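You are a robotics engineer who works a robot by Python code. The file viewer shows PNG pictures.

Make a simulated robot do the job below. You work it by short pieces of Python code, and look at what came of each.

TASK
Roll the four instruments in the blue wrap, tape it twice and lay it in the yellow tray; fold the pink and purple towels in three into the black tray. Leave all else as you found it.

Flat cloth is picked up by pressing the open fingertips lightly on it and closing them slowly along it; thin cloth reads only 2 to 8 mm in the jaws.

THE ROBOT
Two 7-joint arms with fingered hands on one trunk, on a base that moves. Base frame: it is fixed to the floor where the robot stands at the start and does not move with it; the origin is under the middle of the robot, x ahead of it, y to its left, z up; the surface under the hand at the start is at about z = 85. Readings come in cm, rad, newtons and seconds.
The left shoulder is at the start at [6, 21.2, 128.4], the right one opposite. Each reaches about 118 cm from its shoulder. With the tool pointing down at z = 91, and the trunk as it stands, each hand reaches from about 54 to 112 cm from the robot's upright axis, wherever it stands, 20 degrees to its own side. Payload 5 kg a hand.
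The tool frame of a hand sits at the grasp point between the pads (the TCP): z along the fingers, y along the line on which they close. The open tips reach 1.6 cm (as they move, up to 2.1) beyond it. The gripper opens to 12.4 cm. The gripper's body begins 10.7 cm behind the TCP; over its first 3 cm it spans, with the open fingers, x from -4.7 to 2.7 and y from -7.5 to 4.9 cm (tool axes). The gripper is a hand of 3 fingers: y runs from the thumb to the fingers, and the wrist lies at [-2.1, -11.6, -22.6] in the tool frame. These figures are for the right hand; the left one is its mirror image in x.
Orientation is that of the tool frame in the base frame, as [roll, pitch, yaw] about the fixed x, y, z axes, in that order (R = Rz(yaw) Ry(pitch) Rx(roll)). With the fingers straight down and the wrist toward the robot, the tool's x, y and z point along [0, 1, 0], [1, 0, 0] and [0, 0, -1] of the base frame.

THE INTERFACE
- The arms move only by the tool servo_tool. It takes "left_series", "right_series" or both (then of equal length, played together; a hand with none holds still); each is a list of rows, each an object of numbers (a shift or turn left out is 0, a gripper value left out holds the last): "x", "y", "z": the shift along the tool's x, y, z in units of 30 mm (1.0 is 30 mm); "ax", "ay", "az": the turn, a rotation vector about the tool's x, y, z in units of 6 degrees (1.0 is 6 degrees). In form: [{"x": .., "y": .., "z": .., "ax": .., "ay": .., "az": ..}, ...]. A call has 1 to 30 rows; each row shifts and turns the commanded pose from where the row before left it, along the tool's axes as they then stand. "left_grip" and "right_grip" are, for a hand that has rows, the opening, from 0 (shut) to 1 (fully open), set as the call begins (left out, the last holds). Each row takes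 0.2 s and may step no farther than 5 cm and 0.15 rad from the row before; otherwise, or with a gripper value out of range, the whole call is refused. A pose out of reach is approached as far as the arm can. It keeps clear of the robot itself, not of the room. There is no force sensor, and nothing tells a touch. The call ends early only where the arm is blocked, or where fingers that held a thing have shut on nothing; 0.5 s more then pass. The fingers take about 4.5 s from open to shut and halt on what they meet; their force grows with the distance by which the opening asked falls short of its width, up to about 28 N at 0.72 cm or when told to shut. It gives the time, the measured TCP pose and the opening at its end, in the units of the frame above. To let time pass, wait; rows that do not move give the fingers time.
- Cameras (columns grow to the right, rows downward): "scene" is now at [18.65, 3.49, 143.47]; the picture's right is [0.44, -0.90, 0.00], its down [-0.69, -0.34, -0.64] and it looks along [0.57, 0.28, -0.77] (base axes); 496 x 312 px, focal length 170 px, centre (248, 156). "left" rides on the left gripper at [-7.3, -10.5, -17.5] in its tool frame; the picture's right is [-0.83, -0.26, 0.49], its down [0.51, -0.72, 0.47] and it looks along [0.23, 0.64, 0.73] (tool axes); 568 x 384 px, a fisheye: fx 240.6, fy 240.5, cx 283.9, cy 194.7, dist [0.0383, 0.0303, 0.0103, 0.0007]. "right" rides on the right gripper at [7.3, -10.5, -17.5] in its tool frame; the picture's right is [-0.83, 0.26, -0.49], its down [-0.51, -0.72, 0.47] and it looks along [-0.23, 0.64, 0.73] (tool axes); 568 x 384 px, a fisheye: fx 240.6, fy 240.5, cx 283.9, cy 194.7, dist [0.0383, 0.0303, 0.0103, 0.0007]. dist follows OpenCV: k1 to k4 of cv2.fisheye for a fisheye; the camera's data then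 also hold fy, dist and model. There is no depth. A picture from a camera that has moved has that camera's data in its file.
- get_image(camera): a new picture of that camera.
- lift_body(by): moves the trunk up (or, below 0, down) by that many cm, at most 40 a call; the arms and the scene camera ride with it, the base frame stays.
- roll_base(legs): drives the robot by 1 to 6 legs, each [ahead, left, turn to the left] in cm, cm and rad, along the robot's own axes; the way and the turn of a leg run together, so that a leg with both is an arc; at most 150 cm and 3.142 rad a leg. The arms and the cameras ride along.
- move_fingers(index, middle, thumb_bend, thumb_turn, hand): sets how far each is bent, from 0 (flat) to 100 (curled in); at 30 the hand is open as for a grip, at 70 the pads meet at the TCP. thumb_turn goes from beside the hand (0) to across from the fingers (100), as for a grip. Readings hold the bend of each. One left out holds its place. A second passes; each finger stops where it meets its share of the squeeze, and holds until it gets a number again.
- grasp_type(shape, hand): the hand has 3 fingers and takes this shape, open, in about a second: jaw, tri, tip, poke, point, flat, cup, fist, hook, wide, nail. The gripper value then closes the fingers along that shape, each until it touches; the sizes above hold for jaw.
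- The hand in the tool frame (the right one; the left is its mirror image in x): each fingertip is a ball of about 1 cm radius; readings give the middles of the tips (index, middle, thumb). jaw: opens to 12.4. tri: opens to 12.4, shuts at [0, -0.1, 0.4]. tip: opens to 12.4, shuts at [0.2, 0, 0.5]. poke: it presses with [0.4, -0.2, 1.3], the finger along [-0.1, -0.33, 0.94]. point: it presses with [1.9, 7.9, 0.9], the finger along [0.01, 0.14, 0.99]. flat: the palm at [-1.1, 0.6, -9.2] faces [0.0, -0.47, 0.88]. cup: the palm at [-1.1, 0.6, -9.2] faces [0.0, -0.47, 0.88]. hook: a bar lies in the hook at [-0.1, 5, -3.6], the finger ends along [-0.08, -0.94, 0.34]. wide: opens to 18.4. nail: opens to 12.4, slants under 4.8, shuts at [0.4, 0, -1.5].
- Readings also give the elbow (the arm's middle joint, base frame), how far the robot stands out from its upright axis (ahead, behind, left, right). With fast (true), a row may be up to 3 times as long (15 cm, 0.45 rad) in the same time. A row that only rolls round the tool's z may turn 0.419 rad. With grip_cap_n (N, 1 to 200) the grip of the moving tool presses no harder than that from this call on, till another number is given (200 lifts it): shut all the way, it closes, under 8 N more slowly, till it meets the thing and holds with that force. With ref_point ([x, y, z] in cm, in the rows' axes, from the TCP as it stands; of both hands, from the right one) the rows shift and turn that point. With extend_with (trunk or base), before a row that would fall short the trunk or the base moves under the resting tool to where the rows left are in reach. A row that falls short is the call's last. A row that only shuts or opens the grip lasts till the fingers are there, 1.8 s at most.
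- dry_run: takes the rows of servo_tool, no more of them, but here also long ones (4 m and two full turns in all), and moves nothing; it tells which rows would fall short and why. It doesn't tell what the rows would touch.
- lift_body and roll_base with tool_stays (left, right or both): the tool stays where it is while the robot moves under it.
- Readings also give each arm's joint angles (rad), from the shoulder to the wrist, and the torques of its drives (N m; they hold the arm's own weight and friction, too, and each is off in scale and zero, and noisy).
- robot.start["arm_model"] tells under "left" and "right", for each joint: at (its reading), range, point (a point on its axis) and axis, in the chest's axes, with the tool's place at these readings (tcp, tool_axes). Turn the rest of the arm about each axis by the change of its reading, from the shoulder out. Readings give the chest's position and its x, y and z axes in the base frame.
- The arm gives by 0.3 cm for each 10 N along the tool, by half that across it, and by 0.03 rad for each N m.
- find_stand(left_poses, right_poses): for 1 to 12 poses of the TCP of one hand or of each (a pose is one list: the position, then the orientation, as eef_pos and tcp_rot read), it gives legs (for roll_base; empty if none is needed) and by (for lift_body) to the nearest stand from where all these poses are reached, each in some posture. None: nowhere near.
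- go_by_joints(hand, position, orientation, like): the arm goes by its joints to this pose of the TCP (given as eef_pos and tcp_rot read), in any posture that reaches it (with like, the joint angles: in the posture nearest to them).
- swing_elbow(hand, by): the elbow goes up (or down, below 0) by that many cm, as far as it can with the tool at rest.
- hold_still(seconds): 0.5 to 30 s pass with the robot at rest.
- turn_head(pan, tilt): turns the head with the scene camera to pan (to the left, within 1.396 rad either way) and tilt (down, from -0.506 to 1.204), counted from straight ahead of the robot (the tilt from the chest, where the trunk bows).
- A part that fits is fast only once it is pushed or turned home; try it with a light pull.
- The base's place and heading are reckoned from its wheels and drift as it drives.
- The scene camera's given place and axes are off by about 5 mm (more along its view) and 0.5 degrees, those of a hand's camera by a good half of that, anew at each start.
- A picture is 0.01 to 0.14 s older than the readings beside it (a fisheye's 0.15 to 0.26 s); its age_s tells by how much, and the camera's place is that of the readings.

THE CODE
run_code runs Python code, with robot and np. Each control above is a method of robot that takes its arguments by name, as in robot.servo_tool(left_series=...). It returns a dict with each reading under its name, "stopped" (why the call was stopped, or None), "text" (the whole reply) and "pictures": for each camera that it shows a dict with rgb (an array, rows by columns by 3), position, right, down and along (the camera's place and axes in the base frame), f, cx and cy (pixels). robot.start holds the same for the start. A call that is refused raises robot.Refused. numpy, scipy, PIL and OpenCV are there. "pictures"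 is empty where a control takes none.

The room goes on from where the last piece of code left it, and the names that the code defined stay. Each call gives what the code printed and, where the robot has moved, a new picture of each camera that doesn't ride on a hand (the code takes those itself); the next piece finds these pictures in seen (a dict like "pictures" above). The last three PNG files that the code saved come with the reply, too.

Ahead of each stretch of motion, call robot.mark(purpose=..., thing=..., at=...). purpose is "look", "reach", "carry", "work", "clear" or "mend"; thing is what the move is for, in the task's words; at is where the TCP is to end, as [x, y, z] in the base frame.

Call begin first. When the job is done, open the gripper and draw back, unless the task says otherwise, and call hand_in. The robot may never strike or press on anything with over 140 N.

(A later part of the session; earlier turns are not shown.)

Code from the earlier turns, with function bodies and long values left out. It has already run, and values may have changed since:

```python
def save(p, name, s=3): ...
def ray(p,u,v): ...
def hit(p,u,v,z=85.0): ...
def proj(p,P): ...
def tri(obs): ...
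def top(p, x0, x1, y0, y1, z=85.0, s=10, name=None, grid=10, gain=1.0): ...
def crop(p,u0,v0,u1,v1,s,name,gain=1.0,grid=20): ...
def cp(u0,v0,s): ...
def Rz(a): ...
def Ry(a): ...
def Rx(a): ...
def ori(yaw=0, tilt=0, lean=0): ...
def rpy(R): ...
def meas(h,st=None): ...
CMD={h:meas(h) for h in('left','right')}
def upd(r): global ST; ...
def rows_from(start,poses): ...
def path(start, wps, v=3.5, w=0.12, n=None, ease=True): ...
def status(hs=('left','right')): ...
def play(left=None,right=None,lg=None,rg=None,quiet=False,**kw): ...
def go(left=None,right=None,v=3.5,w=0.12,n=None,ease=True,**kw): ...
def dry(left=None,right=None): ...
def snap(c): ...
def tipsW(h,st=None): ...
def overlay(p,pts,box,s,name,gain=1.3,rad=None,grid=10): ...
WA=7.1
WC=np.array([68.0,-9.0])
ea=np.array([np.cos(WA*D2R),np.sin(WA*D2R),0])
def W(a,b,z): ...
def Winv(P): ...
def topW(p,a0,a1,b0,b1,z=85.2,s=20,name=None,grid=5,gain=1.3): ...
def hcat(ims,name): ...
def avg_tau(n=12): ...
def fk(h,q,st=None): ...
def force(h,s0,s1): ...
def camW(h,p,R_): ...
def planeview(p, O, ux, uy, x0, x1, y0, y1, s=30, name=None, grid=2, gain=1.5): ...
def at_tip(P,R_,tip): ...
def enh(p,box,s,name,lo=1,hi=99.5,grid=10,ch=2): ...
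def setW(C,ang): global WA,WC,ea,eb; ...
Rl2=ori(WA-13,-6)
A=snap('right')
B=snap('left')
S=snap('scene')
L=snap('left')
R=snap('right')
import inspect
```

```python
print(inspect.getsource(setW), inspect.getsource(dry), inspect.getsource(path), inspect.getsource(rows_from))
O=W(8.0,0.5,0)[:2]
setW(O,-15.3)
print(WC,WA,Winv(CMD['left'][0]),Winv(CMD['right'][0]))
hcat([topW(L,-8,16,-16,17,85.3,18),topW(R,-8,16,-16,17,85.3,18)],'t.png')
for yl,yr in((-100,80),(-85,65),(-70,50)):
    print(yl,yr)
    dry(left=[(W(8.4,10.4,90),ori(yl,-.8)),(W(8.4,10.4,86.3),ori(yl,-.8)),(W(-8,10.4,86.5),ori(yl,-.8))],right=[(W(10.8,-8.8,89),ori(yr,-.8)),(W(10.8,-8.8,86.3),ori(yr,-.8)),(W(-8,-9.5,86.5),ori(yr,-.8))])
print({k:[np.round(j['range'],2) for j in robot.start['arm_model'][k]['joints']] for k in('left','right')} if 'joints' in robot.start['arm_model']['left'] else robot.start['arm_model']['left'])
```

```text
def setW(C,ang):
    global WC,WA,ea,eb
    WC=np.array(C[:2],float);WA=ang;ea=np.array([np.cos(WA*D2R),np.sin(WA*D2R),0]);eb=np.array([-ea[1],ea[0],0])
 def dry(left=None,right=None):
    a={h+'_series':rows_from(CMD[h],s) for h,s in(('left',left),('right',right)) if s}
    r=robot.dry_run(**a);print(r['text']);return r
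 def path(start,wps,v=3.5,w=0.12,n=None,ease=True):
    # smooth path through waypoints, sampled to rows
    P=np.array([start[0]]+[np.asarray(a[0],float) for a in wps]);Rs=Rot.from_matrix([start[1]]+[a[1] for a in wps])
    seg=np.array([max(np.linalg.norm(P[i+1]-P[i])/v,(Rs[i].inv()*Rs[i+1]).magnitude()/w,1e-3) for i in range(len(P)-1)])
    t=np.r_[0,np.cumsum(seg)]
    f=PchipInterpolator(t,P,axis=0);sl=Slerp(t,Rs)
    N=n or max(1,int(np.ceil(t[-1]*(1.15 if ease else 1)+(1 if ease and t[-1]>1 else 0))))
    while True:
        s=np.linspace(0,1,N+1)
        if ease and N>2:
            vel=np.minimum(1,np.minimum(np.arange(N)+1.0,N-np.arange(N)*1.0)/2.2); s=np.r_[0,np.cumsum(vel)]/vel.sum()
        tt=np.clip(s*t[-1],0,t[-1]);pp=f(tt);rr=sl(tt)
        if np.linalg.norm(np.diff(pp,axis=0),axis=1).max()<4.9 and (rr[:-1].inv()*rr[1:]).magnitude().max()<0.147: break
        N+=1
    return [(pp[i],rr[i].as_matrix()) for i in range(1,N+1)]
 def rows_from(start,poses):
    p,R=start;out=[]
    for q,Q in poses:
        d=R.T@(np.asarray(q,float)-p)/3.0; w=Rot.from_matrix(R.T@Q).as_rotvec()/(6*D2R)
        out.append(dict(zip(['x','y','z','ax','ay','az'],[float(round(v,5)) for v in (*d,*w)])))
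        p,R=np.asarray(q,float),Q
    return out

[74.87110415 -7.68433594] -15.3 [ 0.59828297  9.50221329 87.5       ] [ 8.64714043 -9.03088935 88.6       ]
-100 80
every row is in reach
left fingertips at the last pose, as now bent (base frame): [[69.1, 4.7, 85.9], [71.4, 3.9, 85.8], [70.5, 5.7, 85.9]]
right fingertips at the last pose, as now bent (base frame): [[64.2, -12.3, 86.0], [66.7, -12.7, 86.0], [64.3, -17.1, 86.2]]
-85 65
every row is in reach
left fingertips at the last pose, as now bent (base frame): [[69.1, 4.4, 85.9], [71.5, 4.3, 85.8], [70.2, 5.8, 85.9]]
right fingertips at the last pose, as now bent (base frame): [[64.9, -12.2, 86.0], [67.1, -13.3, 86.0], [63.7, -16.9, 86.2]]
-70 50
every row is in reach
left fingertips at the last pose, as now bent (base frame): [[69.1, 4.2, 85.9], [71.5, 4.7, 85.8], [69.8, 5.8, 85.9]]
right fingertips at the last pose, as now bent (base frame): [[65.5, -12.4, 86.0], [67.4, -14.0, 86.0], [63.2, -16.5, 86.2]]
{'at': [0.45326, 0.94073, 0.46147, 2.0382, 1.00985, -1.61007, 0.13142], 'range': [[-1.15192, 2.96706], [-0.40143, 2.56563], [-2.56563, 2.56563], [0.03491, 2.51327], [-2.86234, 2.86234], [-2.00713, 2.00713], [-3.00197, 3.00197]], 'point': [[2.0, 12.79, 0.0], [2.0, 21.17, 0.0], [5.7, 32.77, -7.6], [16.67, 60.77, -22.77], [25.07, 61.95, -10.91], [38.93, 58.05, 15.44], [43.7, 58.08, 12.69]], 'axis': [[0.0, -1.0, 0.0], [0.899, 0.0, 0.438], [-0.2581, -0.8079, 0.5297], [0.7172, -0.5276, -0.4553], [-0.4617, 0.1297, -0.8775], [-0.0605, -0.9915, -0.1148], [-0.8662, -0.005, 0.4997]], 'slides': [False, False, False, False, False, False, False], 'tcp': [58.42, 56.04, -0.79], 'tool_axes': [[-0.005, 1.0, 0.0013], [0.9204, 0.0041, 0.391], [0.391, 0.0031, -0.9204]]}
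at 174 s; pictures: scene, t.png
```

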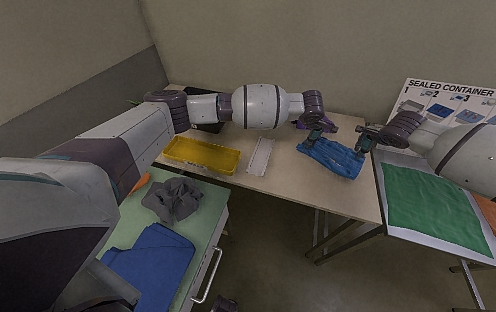

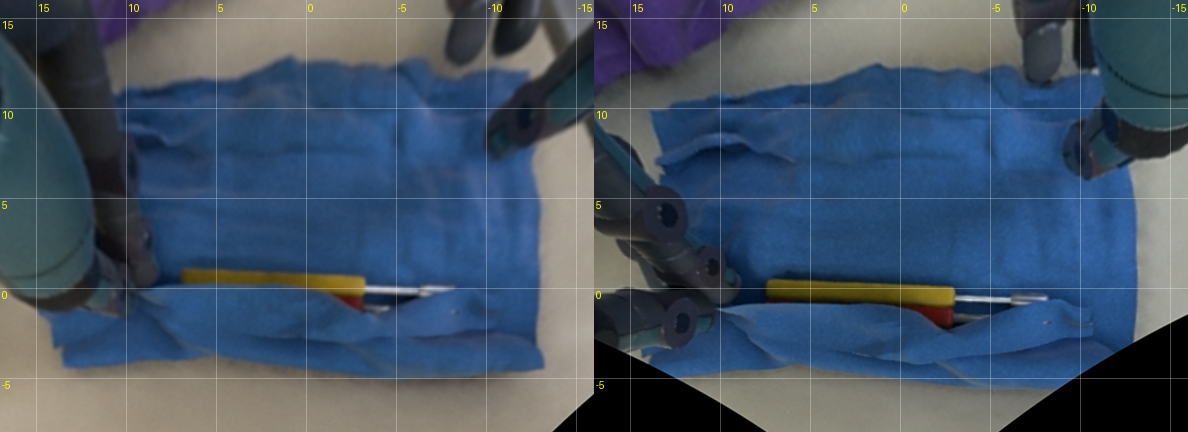

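```python
robot.mark(purpose='clear',thing='blue wrap',at=list(W(1.2,9.6,90)))
pL,RL=CMD['left']
play(left=[(pL,RL),(pL+0.3*ea+[0,0,.3],RL),(W(1.3,9.6,88.8),RL)],lg=0.09,quiet=True)
robot.mark(purpose='reach',thing='far edge of the blue wrap',at=list(W(8.5,10.4,86.3)))
go(left=[(W(3,9.9,90.2),ori(-42,-4)),(W(8.5,10.4,88.6),ori(-92,-.8))],right=[(W(10.6,-9.0,88.6),ori(70,-.8))],lg=0.205,rg=0.205,w=0.13)
L=snap('left'); R=snap('right')
save(L,'l.png',2); save(R,'r.png',2)
hcat([topW(L,-8,16,-16,17,85.3,18),topW(R,-8,16,-16,17,85.3,18)],'t.png')
for h in('left','right'):print(h,[Winv(t).round(2) for t in tipsW(h)])
```

```text
left t 178.8 pos [85.8  0.1 88.4] err [-0.01 -0.   -0.2 ] rot err [-0.   0.3 -0.1] w 2.57 tips [[-0.85, 2.21, 0.5], [1.49, 2.19, 0.51], [-0.04, -2.41, 0.35]] 
   q [1.627, 0.325, -1.257, 0.967, 1.752, -1.232, -1.117] tau [48.15, 0.86, 14.98, 5.45, 1.0, 0.22, 0.25] elbow [50.11, 33.19, 113.7] bend [62.0, 62.0, 62.0, 100.0]
right t 178.8 pos [ 82.85 -19.11  88.54] err [ 0.13  0.05 -0.06] rot err [ 0.1 -0.2  0. ] w 2.57 tips [[0.95, 2.24, 0.47], [-1.6, 2.29, 0.48], [0.03, -2.27, 0.43]] 
   q [1.749, 0.745, -1.573, 1.307, 1.922, -0.906, -0.853] tau [49.27, 3.44, 19.2, 3.17, 1.05, 0.6, 0.35] elbow [42.69, -51.02, 119.99] bend [62.0, 62.0, 62.0, 100.0]
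left [array([ 8.16,  8.05, 87.88]), array([10.43,  8.61, 87.85]), array([ 7.89, 12.73, 88.08])]
right [array([ 9.95, -6.61, 88.04]), array([12.49, -6.77, 88.04]), array([ 10.5 , -11.18,  88.13])]
at 179 s; pictures: scene, l.png, r.png, t.png
```

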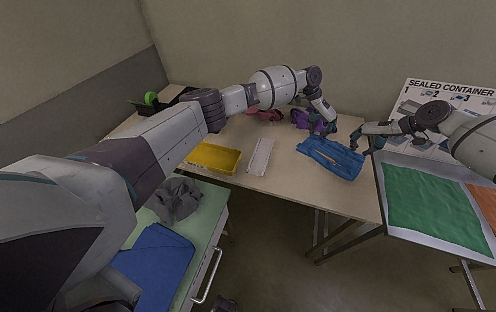

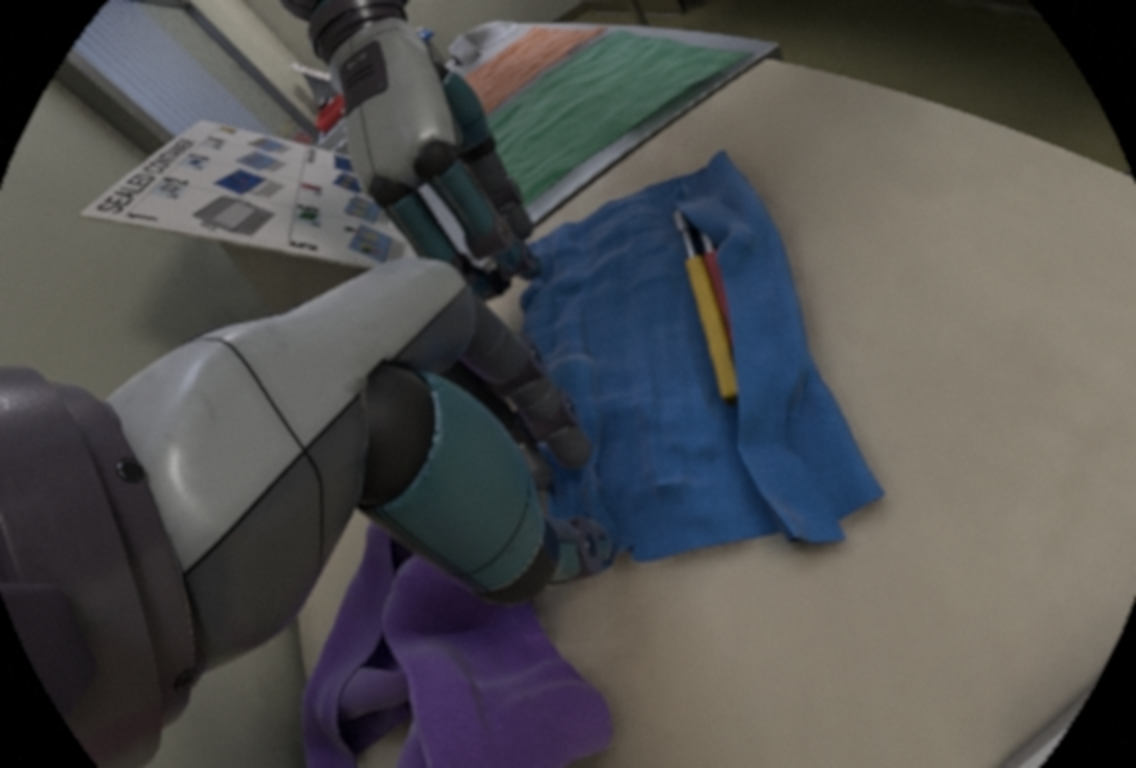

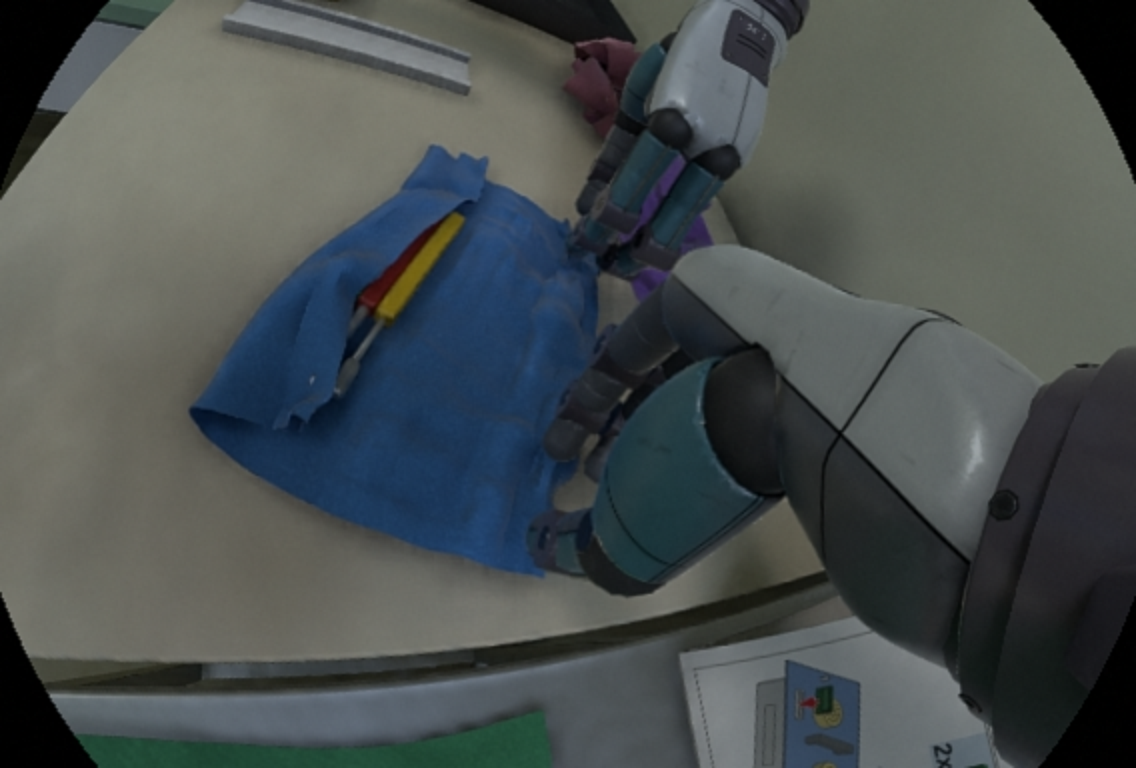

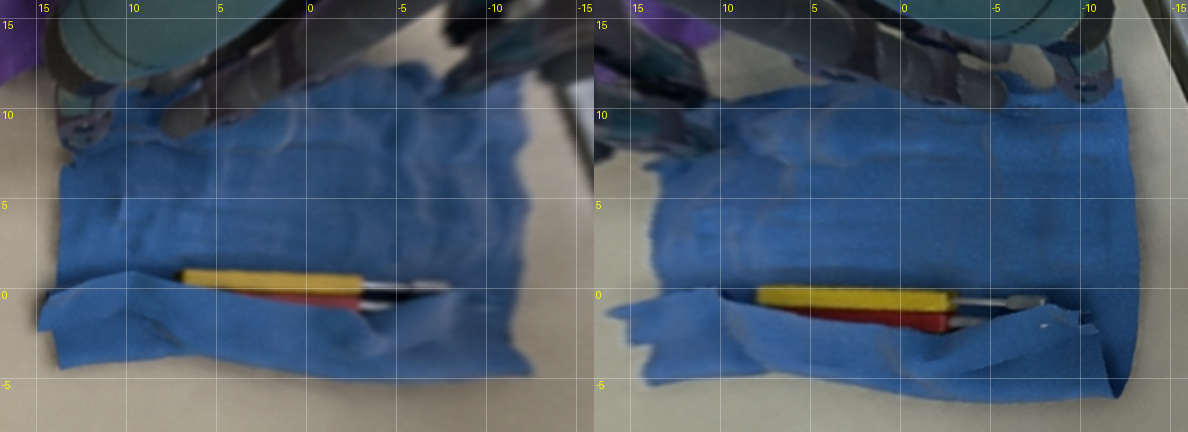

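```python
enh(R,(85,60,310,300),5,'r.png',grid=20)
enh(L,(250,65,450,290),5,'l.png',grid=20)
```

```text
at 179 s; pictures: r.png, l.png
```

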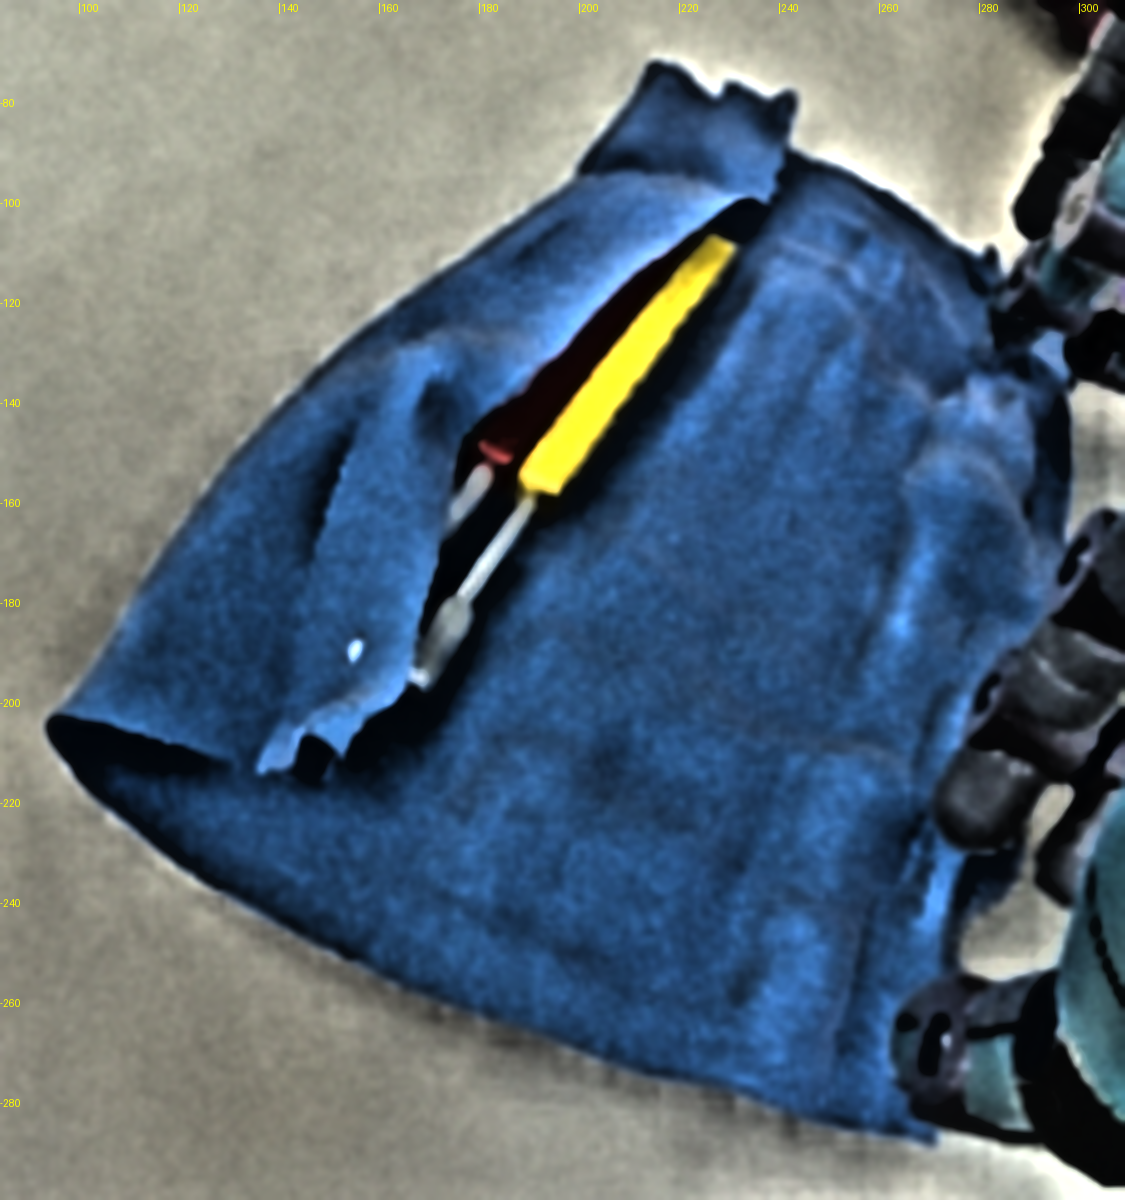

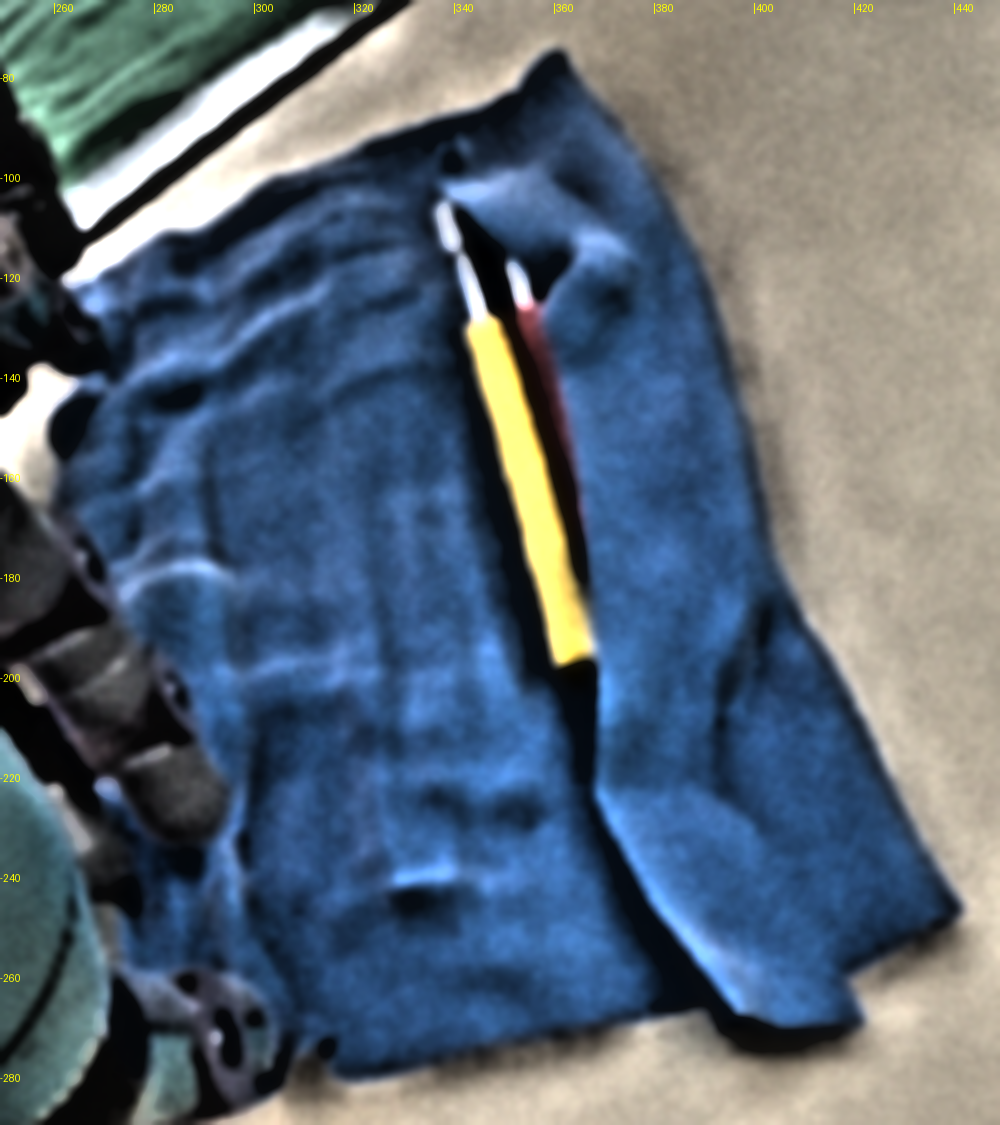

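```python
print(Winv(L['position']),Winv(R['position']))
def t2(l,r):
    o=tri([(L,*l),(R,*r)]);P=o[0] if isinstance(o,tuple) else o
    return Winv(P).round(2), (o[1] if isinstance(o,tuple) else None)
for n,l,r in [('yel left end',(364,196),(228,107)),('yel right end',(345.5,128.5),(192,156)),('yel tip',(337.5,105),(168,195)),('near fold R end',(360,74),(94,204)),('near fold L end',(441,246),(214,72)),('kink',(368,113),(168,130)),('tent',(368,223),(233,99)),('L corner',(421,268),(229,77)),('L fold end',(398,268),(242,78))]:
    print(n,t2(l,r))
crop(R,120,110,210,225,10,'r.png',gain=2.0,grid=10)
crop(L,325,80,405,160,12,'l.png',gain=2.0,grid=10)
```

```text
[ -0.90970539  18.7073251  106.02      ] [  2.44884689 -18.61939892 106.17      ]
yel left end (array([6.000e-02, 6.970e+00, 8.597e+01]), array([0.52, 0.52]))
yel right end (array([-0.27, -2.77, 85.71]), array([0.47, 0.47]))
yel tip (array([-0.35, -7.95, 85.43]), array([0.43, 0.43]))
near fold R end (array([ -5.25, -12.24,  85.93]), array([0.61, 0.61]))
near fold L end (array([-5.  , 13.5 , 85.37]), array([0.52, 0.52]))
kink (array([-3.5 , -2.41, 87.1 ]), array([0.6, 0.6]))
tent (array([ 0.17,  9.57, 85.65]), array([0.77, 0.77]))
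L corner (array([-2.83, 14.72, 85.15]), array([0.45, 0.45]))
L fold end (array([-0.95, 14.46, 86.33]), array([0.39, 0.39]))
at 179 s; pictures: r.png, l.png
```

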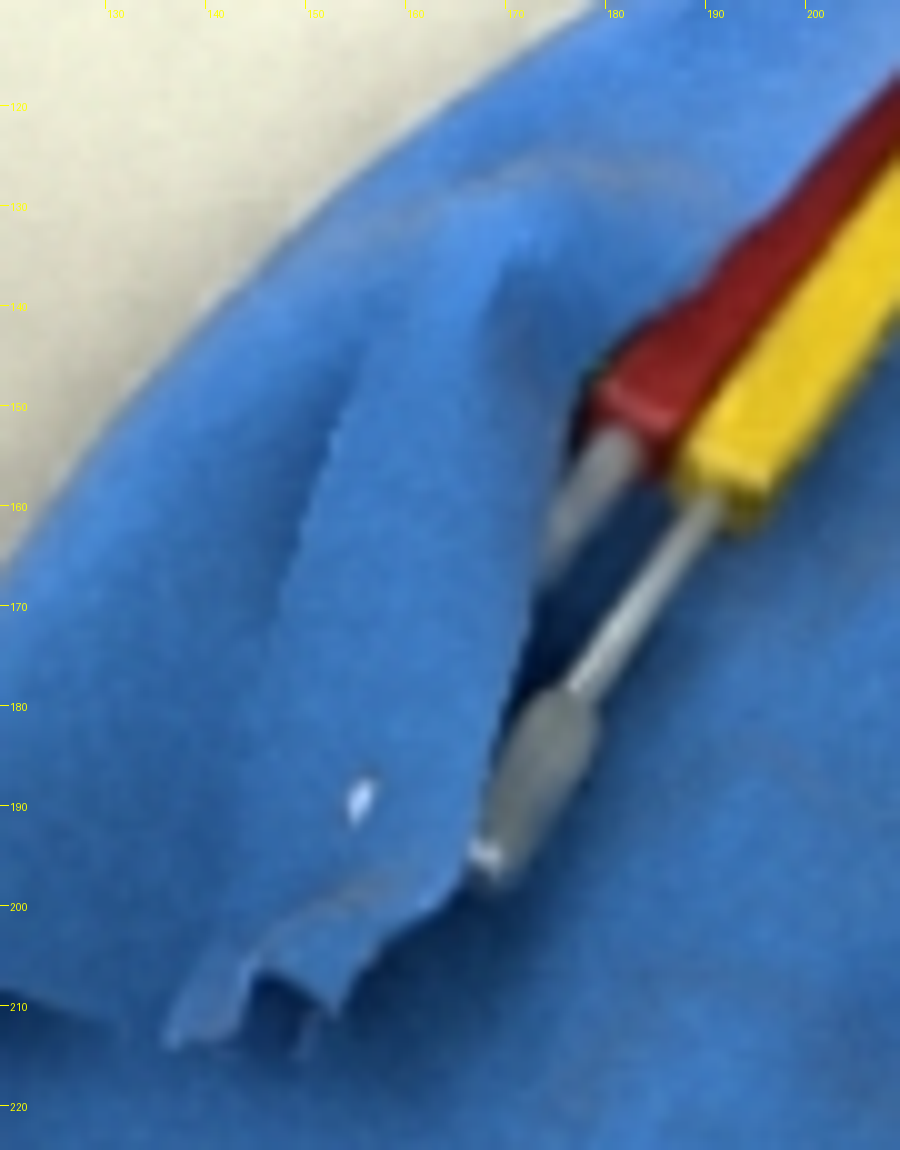

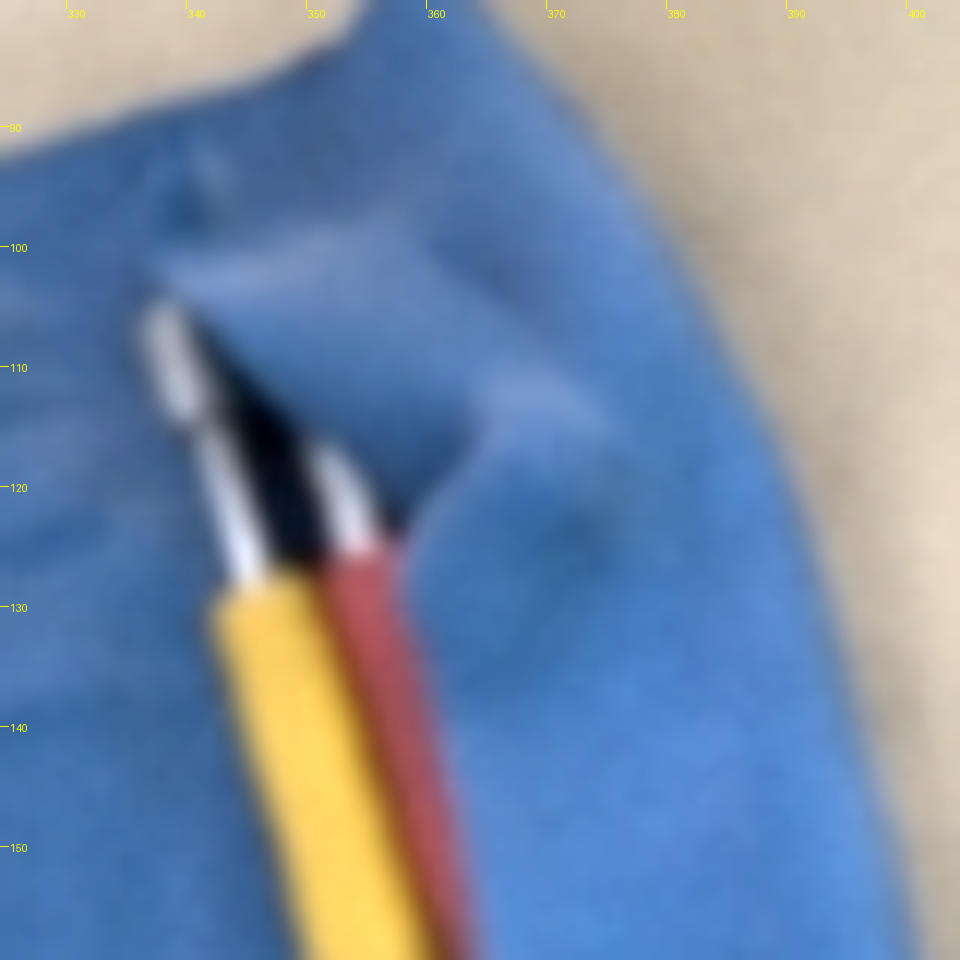

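```python
robot.mark(purpose='mend',thing='hem of the blue wrap',at=list(W(-4.5,-4,88)))
Rs=ori(WA,25); TH=np.array([0,-3.05,0.38])
go(right=[(W(3,-7,90.5),ori(27,10)),at_tip(W(-7.6,-4.0,87.2),Rs,TH)],rg=0.32,w=0.13)
L=snap('left'); R=snap('right')
save(L,'l.png',2); save(R,'r.png',2)
print([Winv(t).round(2) for t in tipsW('right')])
enh(R,(60,120,380,330),4,'t.png',grid=20)
```

```text
right t 182.3 pos [ 69.09 -10.22  88.82] err [ 0.09  0.   -0.01] rot err [ 0.3 -0.1  0. ] w 3.87 tips [[0.92, 2.91, 0.51], [-1.6, 2.86, 0.52], [0.03, -3.12, 0.41]] 
   q [1.442, 0.719, -1.543, 2.119, -0.016, -1.634, 1.682] tau [36.66, 3.06, 16.06, 9.91, -2.4, -0.03, 0.36] elbow [39.2, -50.0, 109.01] bend [57.0, 57.0, 58.0, 100.0]
[array([-2.05, -3.05, 89.59]), array([-2.1 , -5.57, 89.55]), array([-7.56, -3.93, 87.13])]
at 182 s; pictures: scene, l.png, r.png, t.png
```

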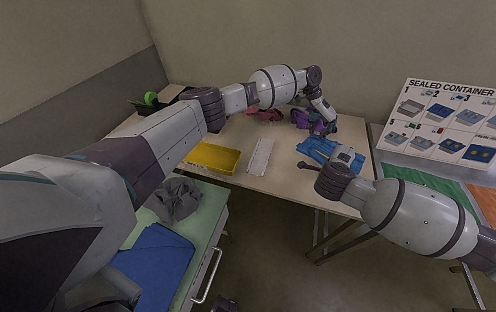

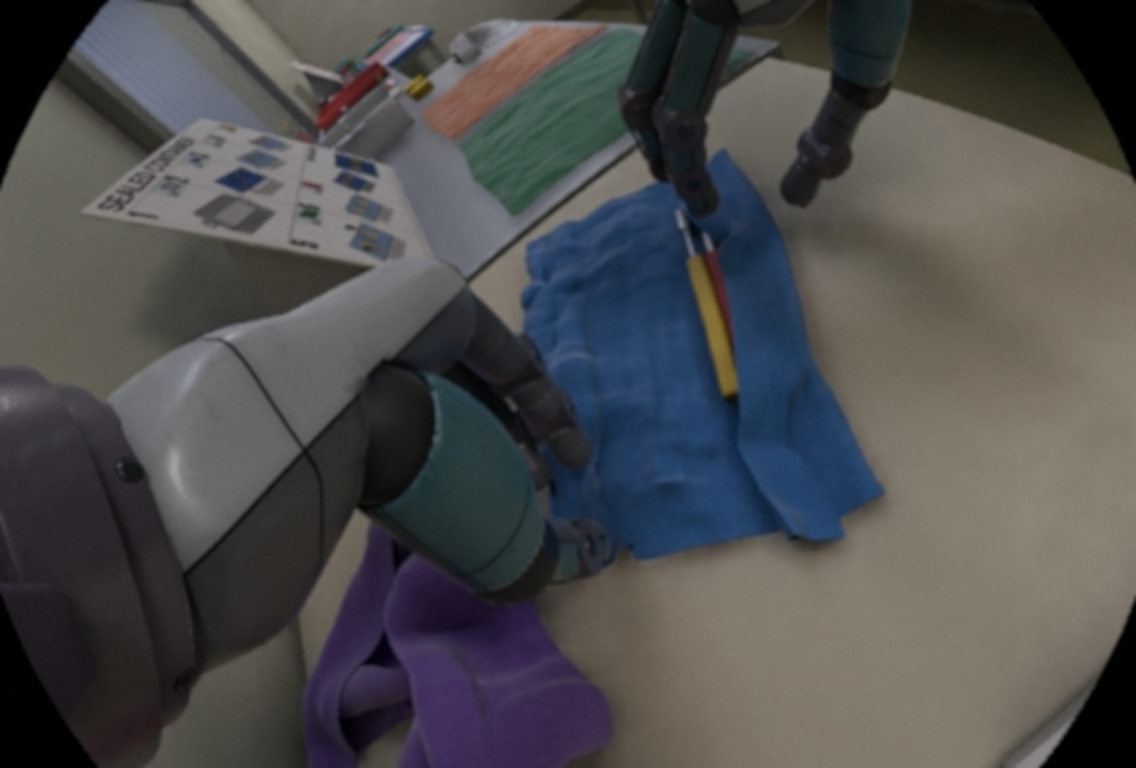

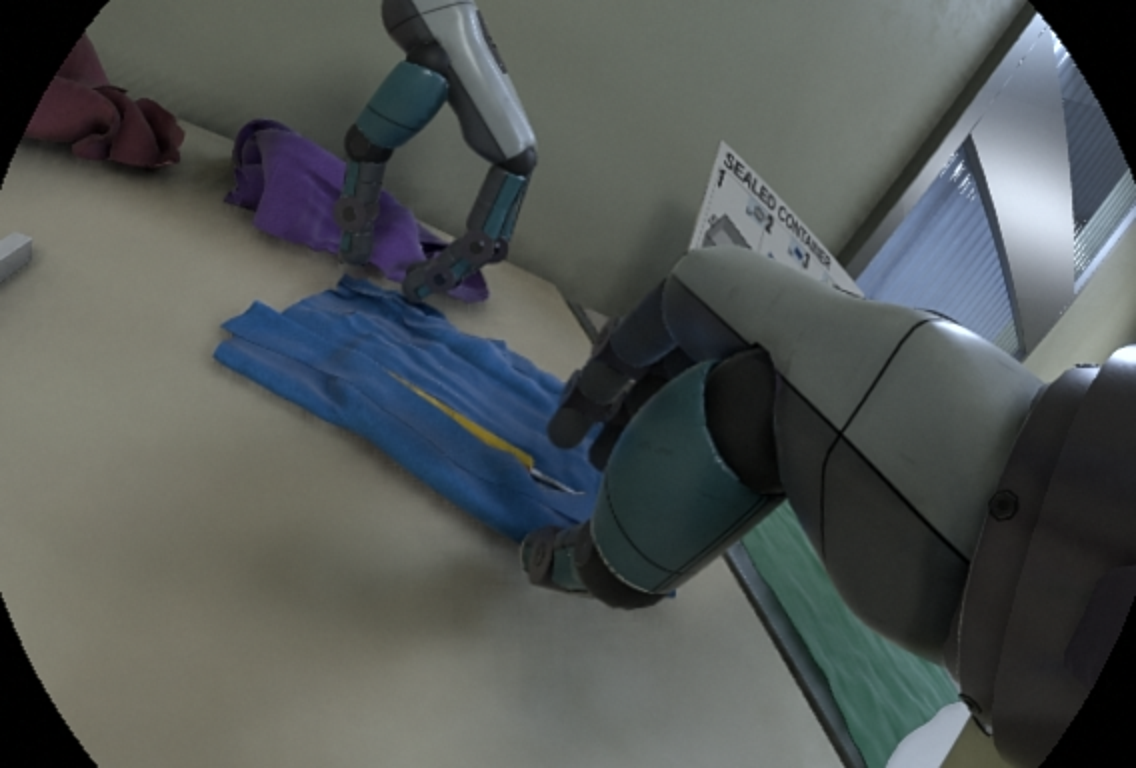

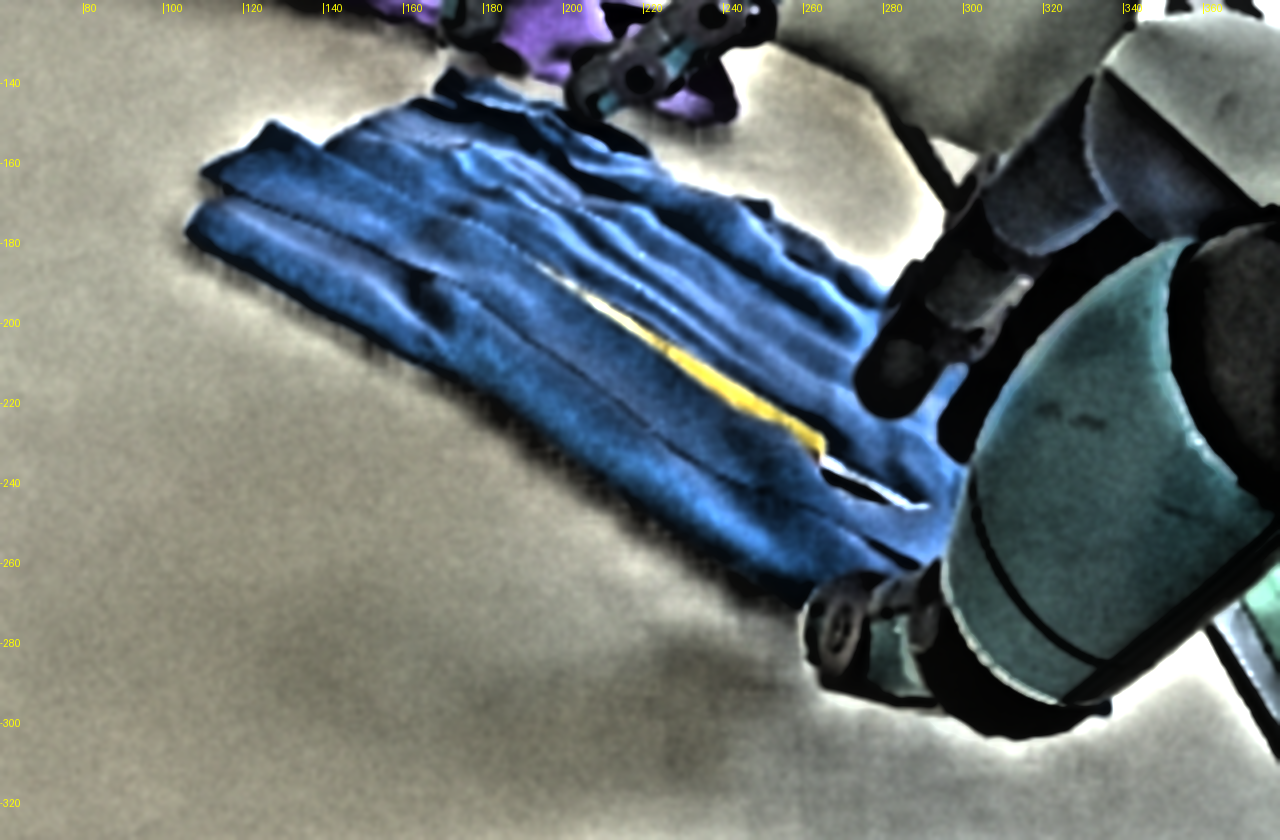

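```python
for uv in[(110,163),(140,176),(168,188),(195,207),(225,228),(250,241),(268,249),(278,255),(288,261)]:
    print(uv,[Winv(hit(R,*uv,z)).round(1) for z in(85.6,86.2,86.7)])
print('near fold');
for uv in[(106,178),(160,208),(200,232),(240,258),(258,268)]:print(uv,[Winv(hit(R,*uv,z)).round(1) for z in(85.1,85.5)])
print('fold');
for uv in[(127,150),(160,168),(195,187),(230,213),(255,227),(265,239),(285,247)]:print(uv,[Winv(hit(R,*uv,z)).round(1) for z in(86,86.3,86.7)])
crop(R,200,190,310,290,10,'r.png',gain=2.0,grid=10)
```

```text
(110, 163) [array([-3.6, 14.2, 85.6]), array([-4.3, 13.8, 86.2]), array([-4.9, 13.4, 86.7])]
(140, 176) [array([-2.8, 11.1, 85.6]), array([-3.5, 10.8, 86.2]), array([-4.2, 10.5, 86.7])]
(168, 188) [array([-2. ,  8.1, 85.6]), array([-2.8,  7.9, 86.2]), array([-3.5,  7.8, 86.7])]
(195, 207) [array([-2.5,  4.8, 85.6]), array([-3.2,  4.7, 86.2]), array([-3.9,  4.6, 86.7])]
(225, 228) [array([-3. ,  1.2, 85.6]), array([-3.8,  1.2, 86.2]), array([-4.4,  1.3, 86.7])]
(250, 241) [array([-2.9, -1.7, 85.6]), array([-3.7, -1.5, 86.2]), array([-4.3, -1.3, 86.7])]
(268, 249) [array([-2.7, -3.8, 85.6]), array([-3.5, -3.5, 86.2]), array([-4.1, -3.3, 86.7])]
(278, 255) [array([-2.8, -5. , 85.6]), array([-3.6, -4.7, 86.2]), array([-4.2, -4.4, 86.7])]
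(288, 261) [array([-3. , -6.3, 85.6]), array([-3.7, -5.9, 86.2]), array([-4.4, -5.6, 86.7])]
near fold
(106, 178) [array([-5.1, 13.4, 85.1]), array([-5.6, 13.1, 85.5])]
(160, 208) [array([-4.7,  7.5, 85.1]), array([-5.1,  7.4, 85.5])]
(200, 232) [array([-4.8,  3.1, 85.1]), array([-5.2,  3.1, 85.5])]
(240, 258) [array([-5.3, -1.3, 85.1]), array([-5.7, -1.2, 85.5])]
(258, 268) [array([-5.4, -3.3, 85.1]), array([-5.9, -3.1, 85.5])]
fold
(127, 150) [array([-0.7, 14.3, 86. ]), array([-1.1, 14.1, 86.3]), array([-1.7, 13.8, 86.7])]
(160, 168) [array([-0.3, 10.2, 86. ]), array([-0.7, 10.1, 86.3]), array([-1.3,  9.9, 86.7])]
(195, 187) [array([ 0.1,  5.9, 86. ]), array([-0.4,  5.9, 86.3]), array([-1. ,  5.8, 86.7])]
(230, 213) [array([-0.9,  1.3, 86. ]), array([-1.3,  1.4, 86.3]), array([-1.9,  1.4, 86.7])]
(255, 227) [array([-0.9, -1.7, 86. ]), array([-1.3, -1.6, 86.3]), array([-1.9, -1.5, 86.7])]
(265, 239) [array([-1.9, -3.1, 86. ]), array([-2.3, -3. , 86.3]), array([-2.9, -2.8, 86.7])]
(285, 247) [array([-1.5, -5.6, 86. ]), array([-1.9, -5.4, 86.3]), array([-2.5, -5.2, 86.7])]
at 182 s; pictures: r.png
```

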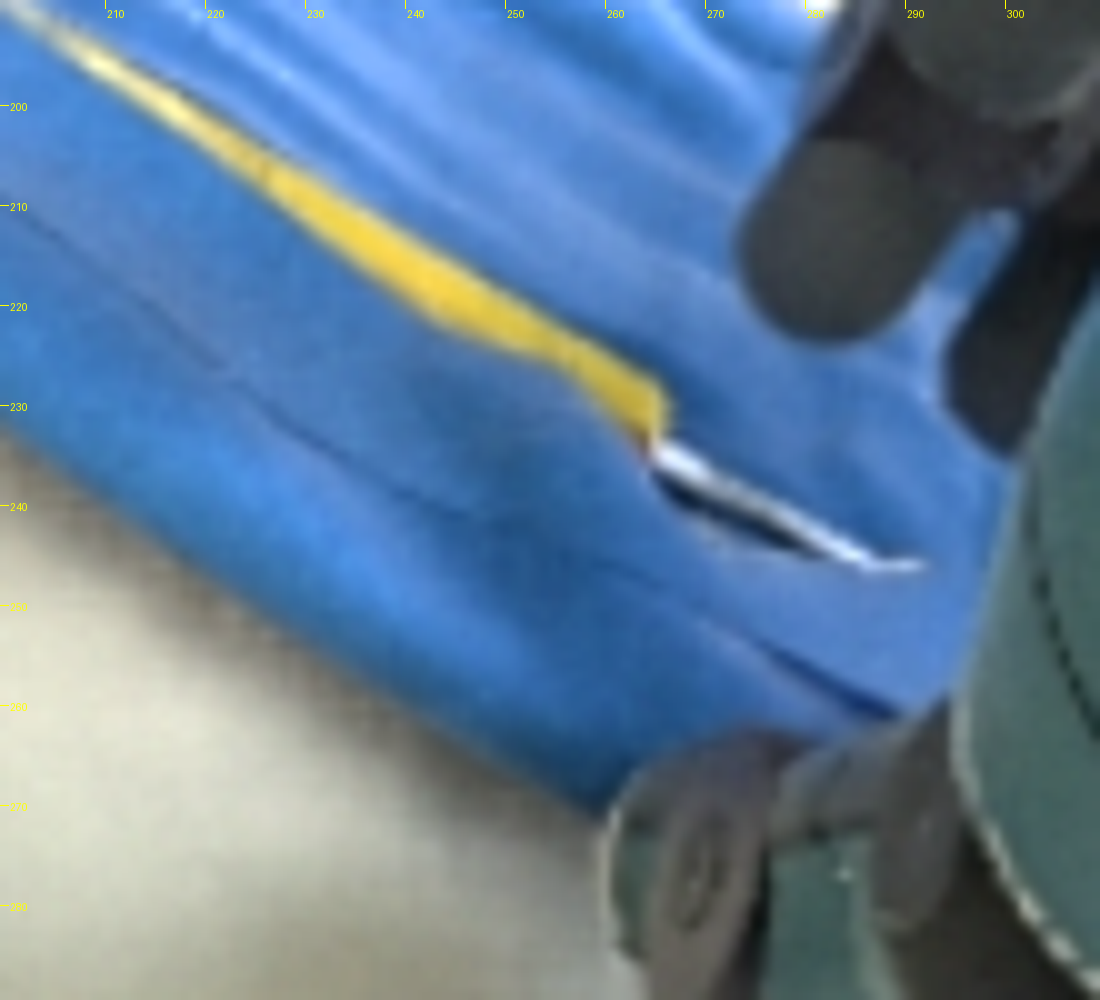

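```python
Rn=R
print('corner',Winv(hit(Rn,172,138,85.3)).round(1),Winv(hit(Rn,172,138,85.8)).round(1))
for t in tipsW('left'):print(Winv(t).round(1),proj(Rn,t).round(1))
crop(Rn,150,90,260,170,10,'t.png',gain=2.0,grid=10)
robot.mark(purpose='reach',thing='far edge of the blue wrap',at=list(W(10.5,-9.5,86.3)))
go(right=[(W(2,-7,90.3),ori(27,10)),(W(10.5,-9.5,87.6),ori(70,-.8))],left=[(W(9.5,10.7,87.8),ori(-92,-.8))],rg=0.205,w=0.13)
L=snap('left'); R=snap('right')
for h in('left','right'):print(h,[Winv(t).round(2) for t in tipsW(h)])
crop(L,220,170,350,310,7,'l.png',gain=1.8);crop(R,220,170,350,310,7,'r.png',gain=1.8)
```

```text
corner [ 8.8 13.2 85.3] [ 7.8 12.9 85.8]
[ 8.3  8.1 87.9] [208.5 142. ]
[10.5  8.7 87.8] [210.2 136. ]
[ 8.  12.8 88.1] [179.3 123.5]
left t 186.4 pos [87.08  0.2  87.69] err [ 0.22  0.07 -0.11] rot err [-0.   0.3 -0. ] w 2.57 tips [[-0.85, 2.21, 0.5], [1.49, 2.19, 0.51], [-0.04, -2.41, 0.35]] 
   q [1.635, 0.291, -1.267, 0.885, 1.772, -1.234, -1.166] tau [49.08, -0.68, 14.34, 5.02, 1.2, 0.08, 0.09] elbow [50.49, 31.71, 113.99] bend [62.0, 62.0, 62.0, 100.0]
right t 186.4 pos [ 82.62 -19.62  87.64] err [ 0.13 -0.    0.04] rot err [-0.2 -0.2 -0.2] w 2.31 tips [[0.85, 2.17, 0.55], [-1.55, 2.19, 0.33], [-0.02, -2.34, 0.33]] 
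   q [1.794, 0.747, -1.674, 1.306, 1.988, -0.855, -0.881] tau [48.11, 2.0, 18.98, -0.24, 1.11, 0.56, 0.27] elbow [42.88, -51.1, 121.51] bend [62.0, 62.0, 63.0, 100.0]
left [array([ 9.37,  8.49, 87.17]), array([11.64,  9.04, 87.14]), array([ 9.1 , 13.17, 87.37])]
right [array([ 9.96, -7.24, 87.05]), array([12.36, -7.42, 87.28]), array([ 10.44, -11.81,  87.35])]
at 186 s; pictures: scene, t.png, l.png, r.png
```

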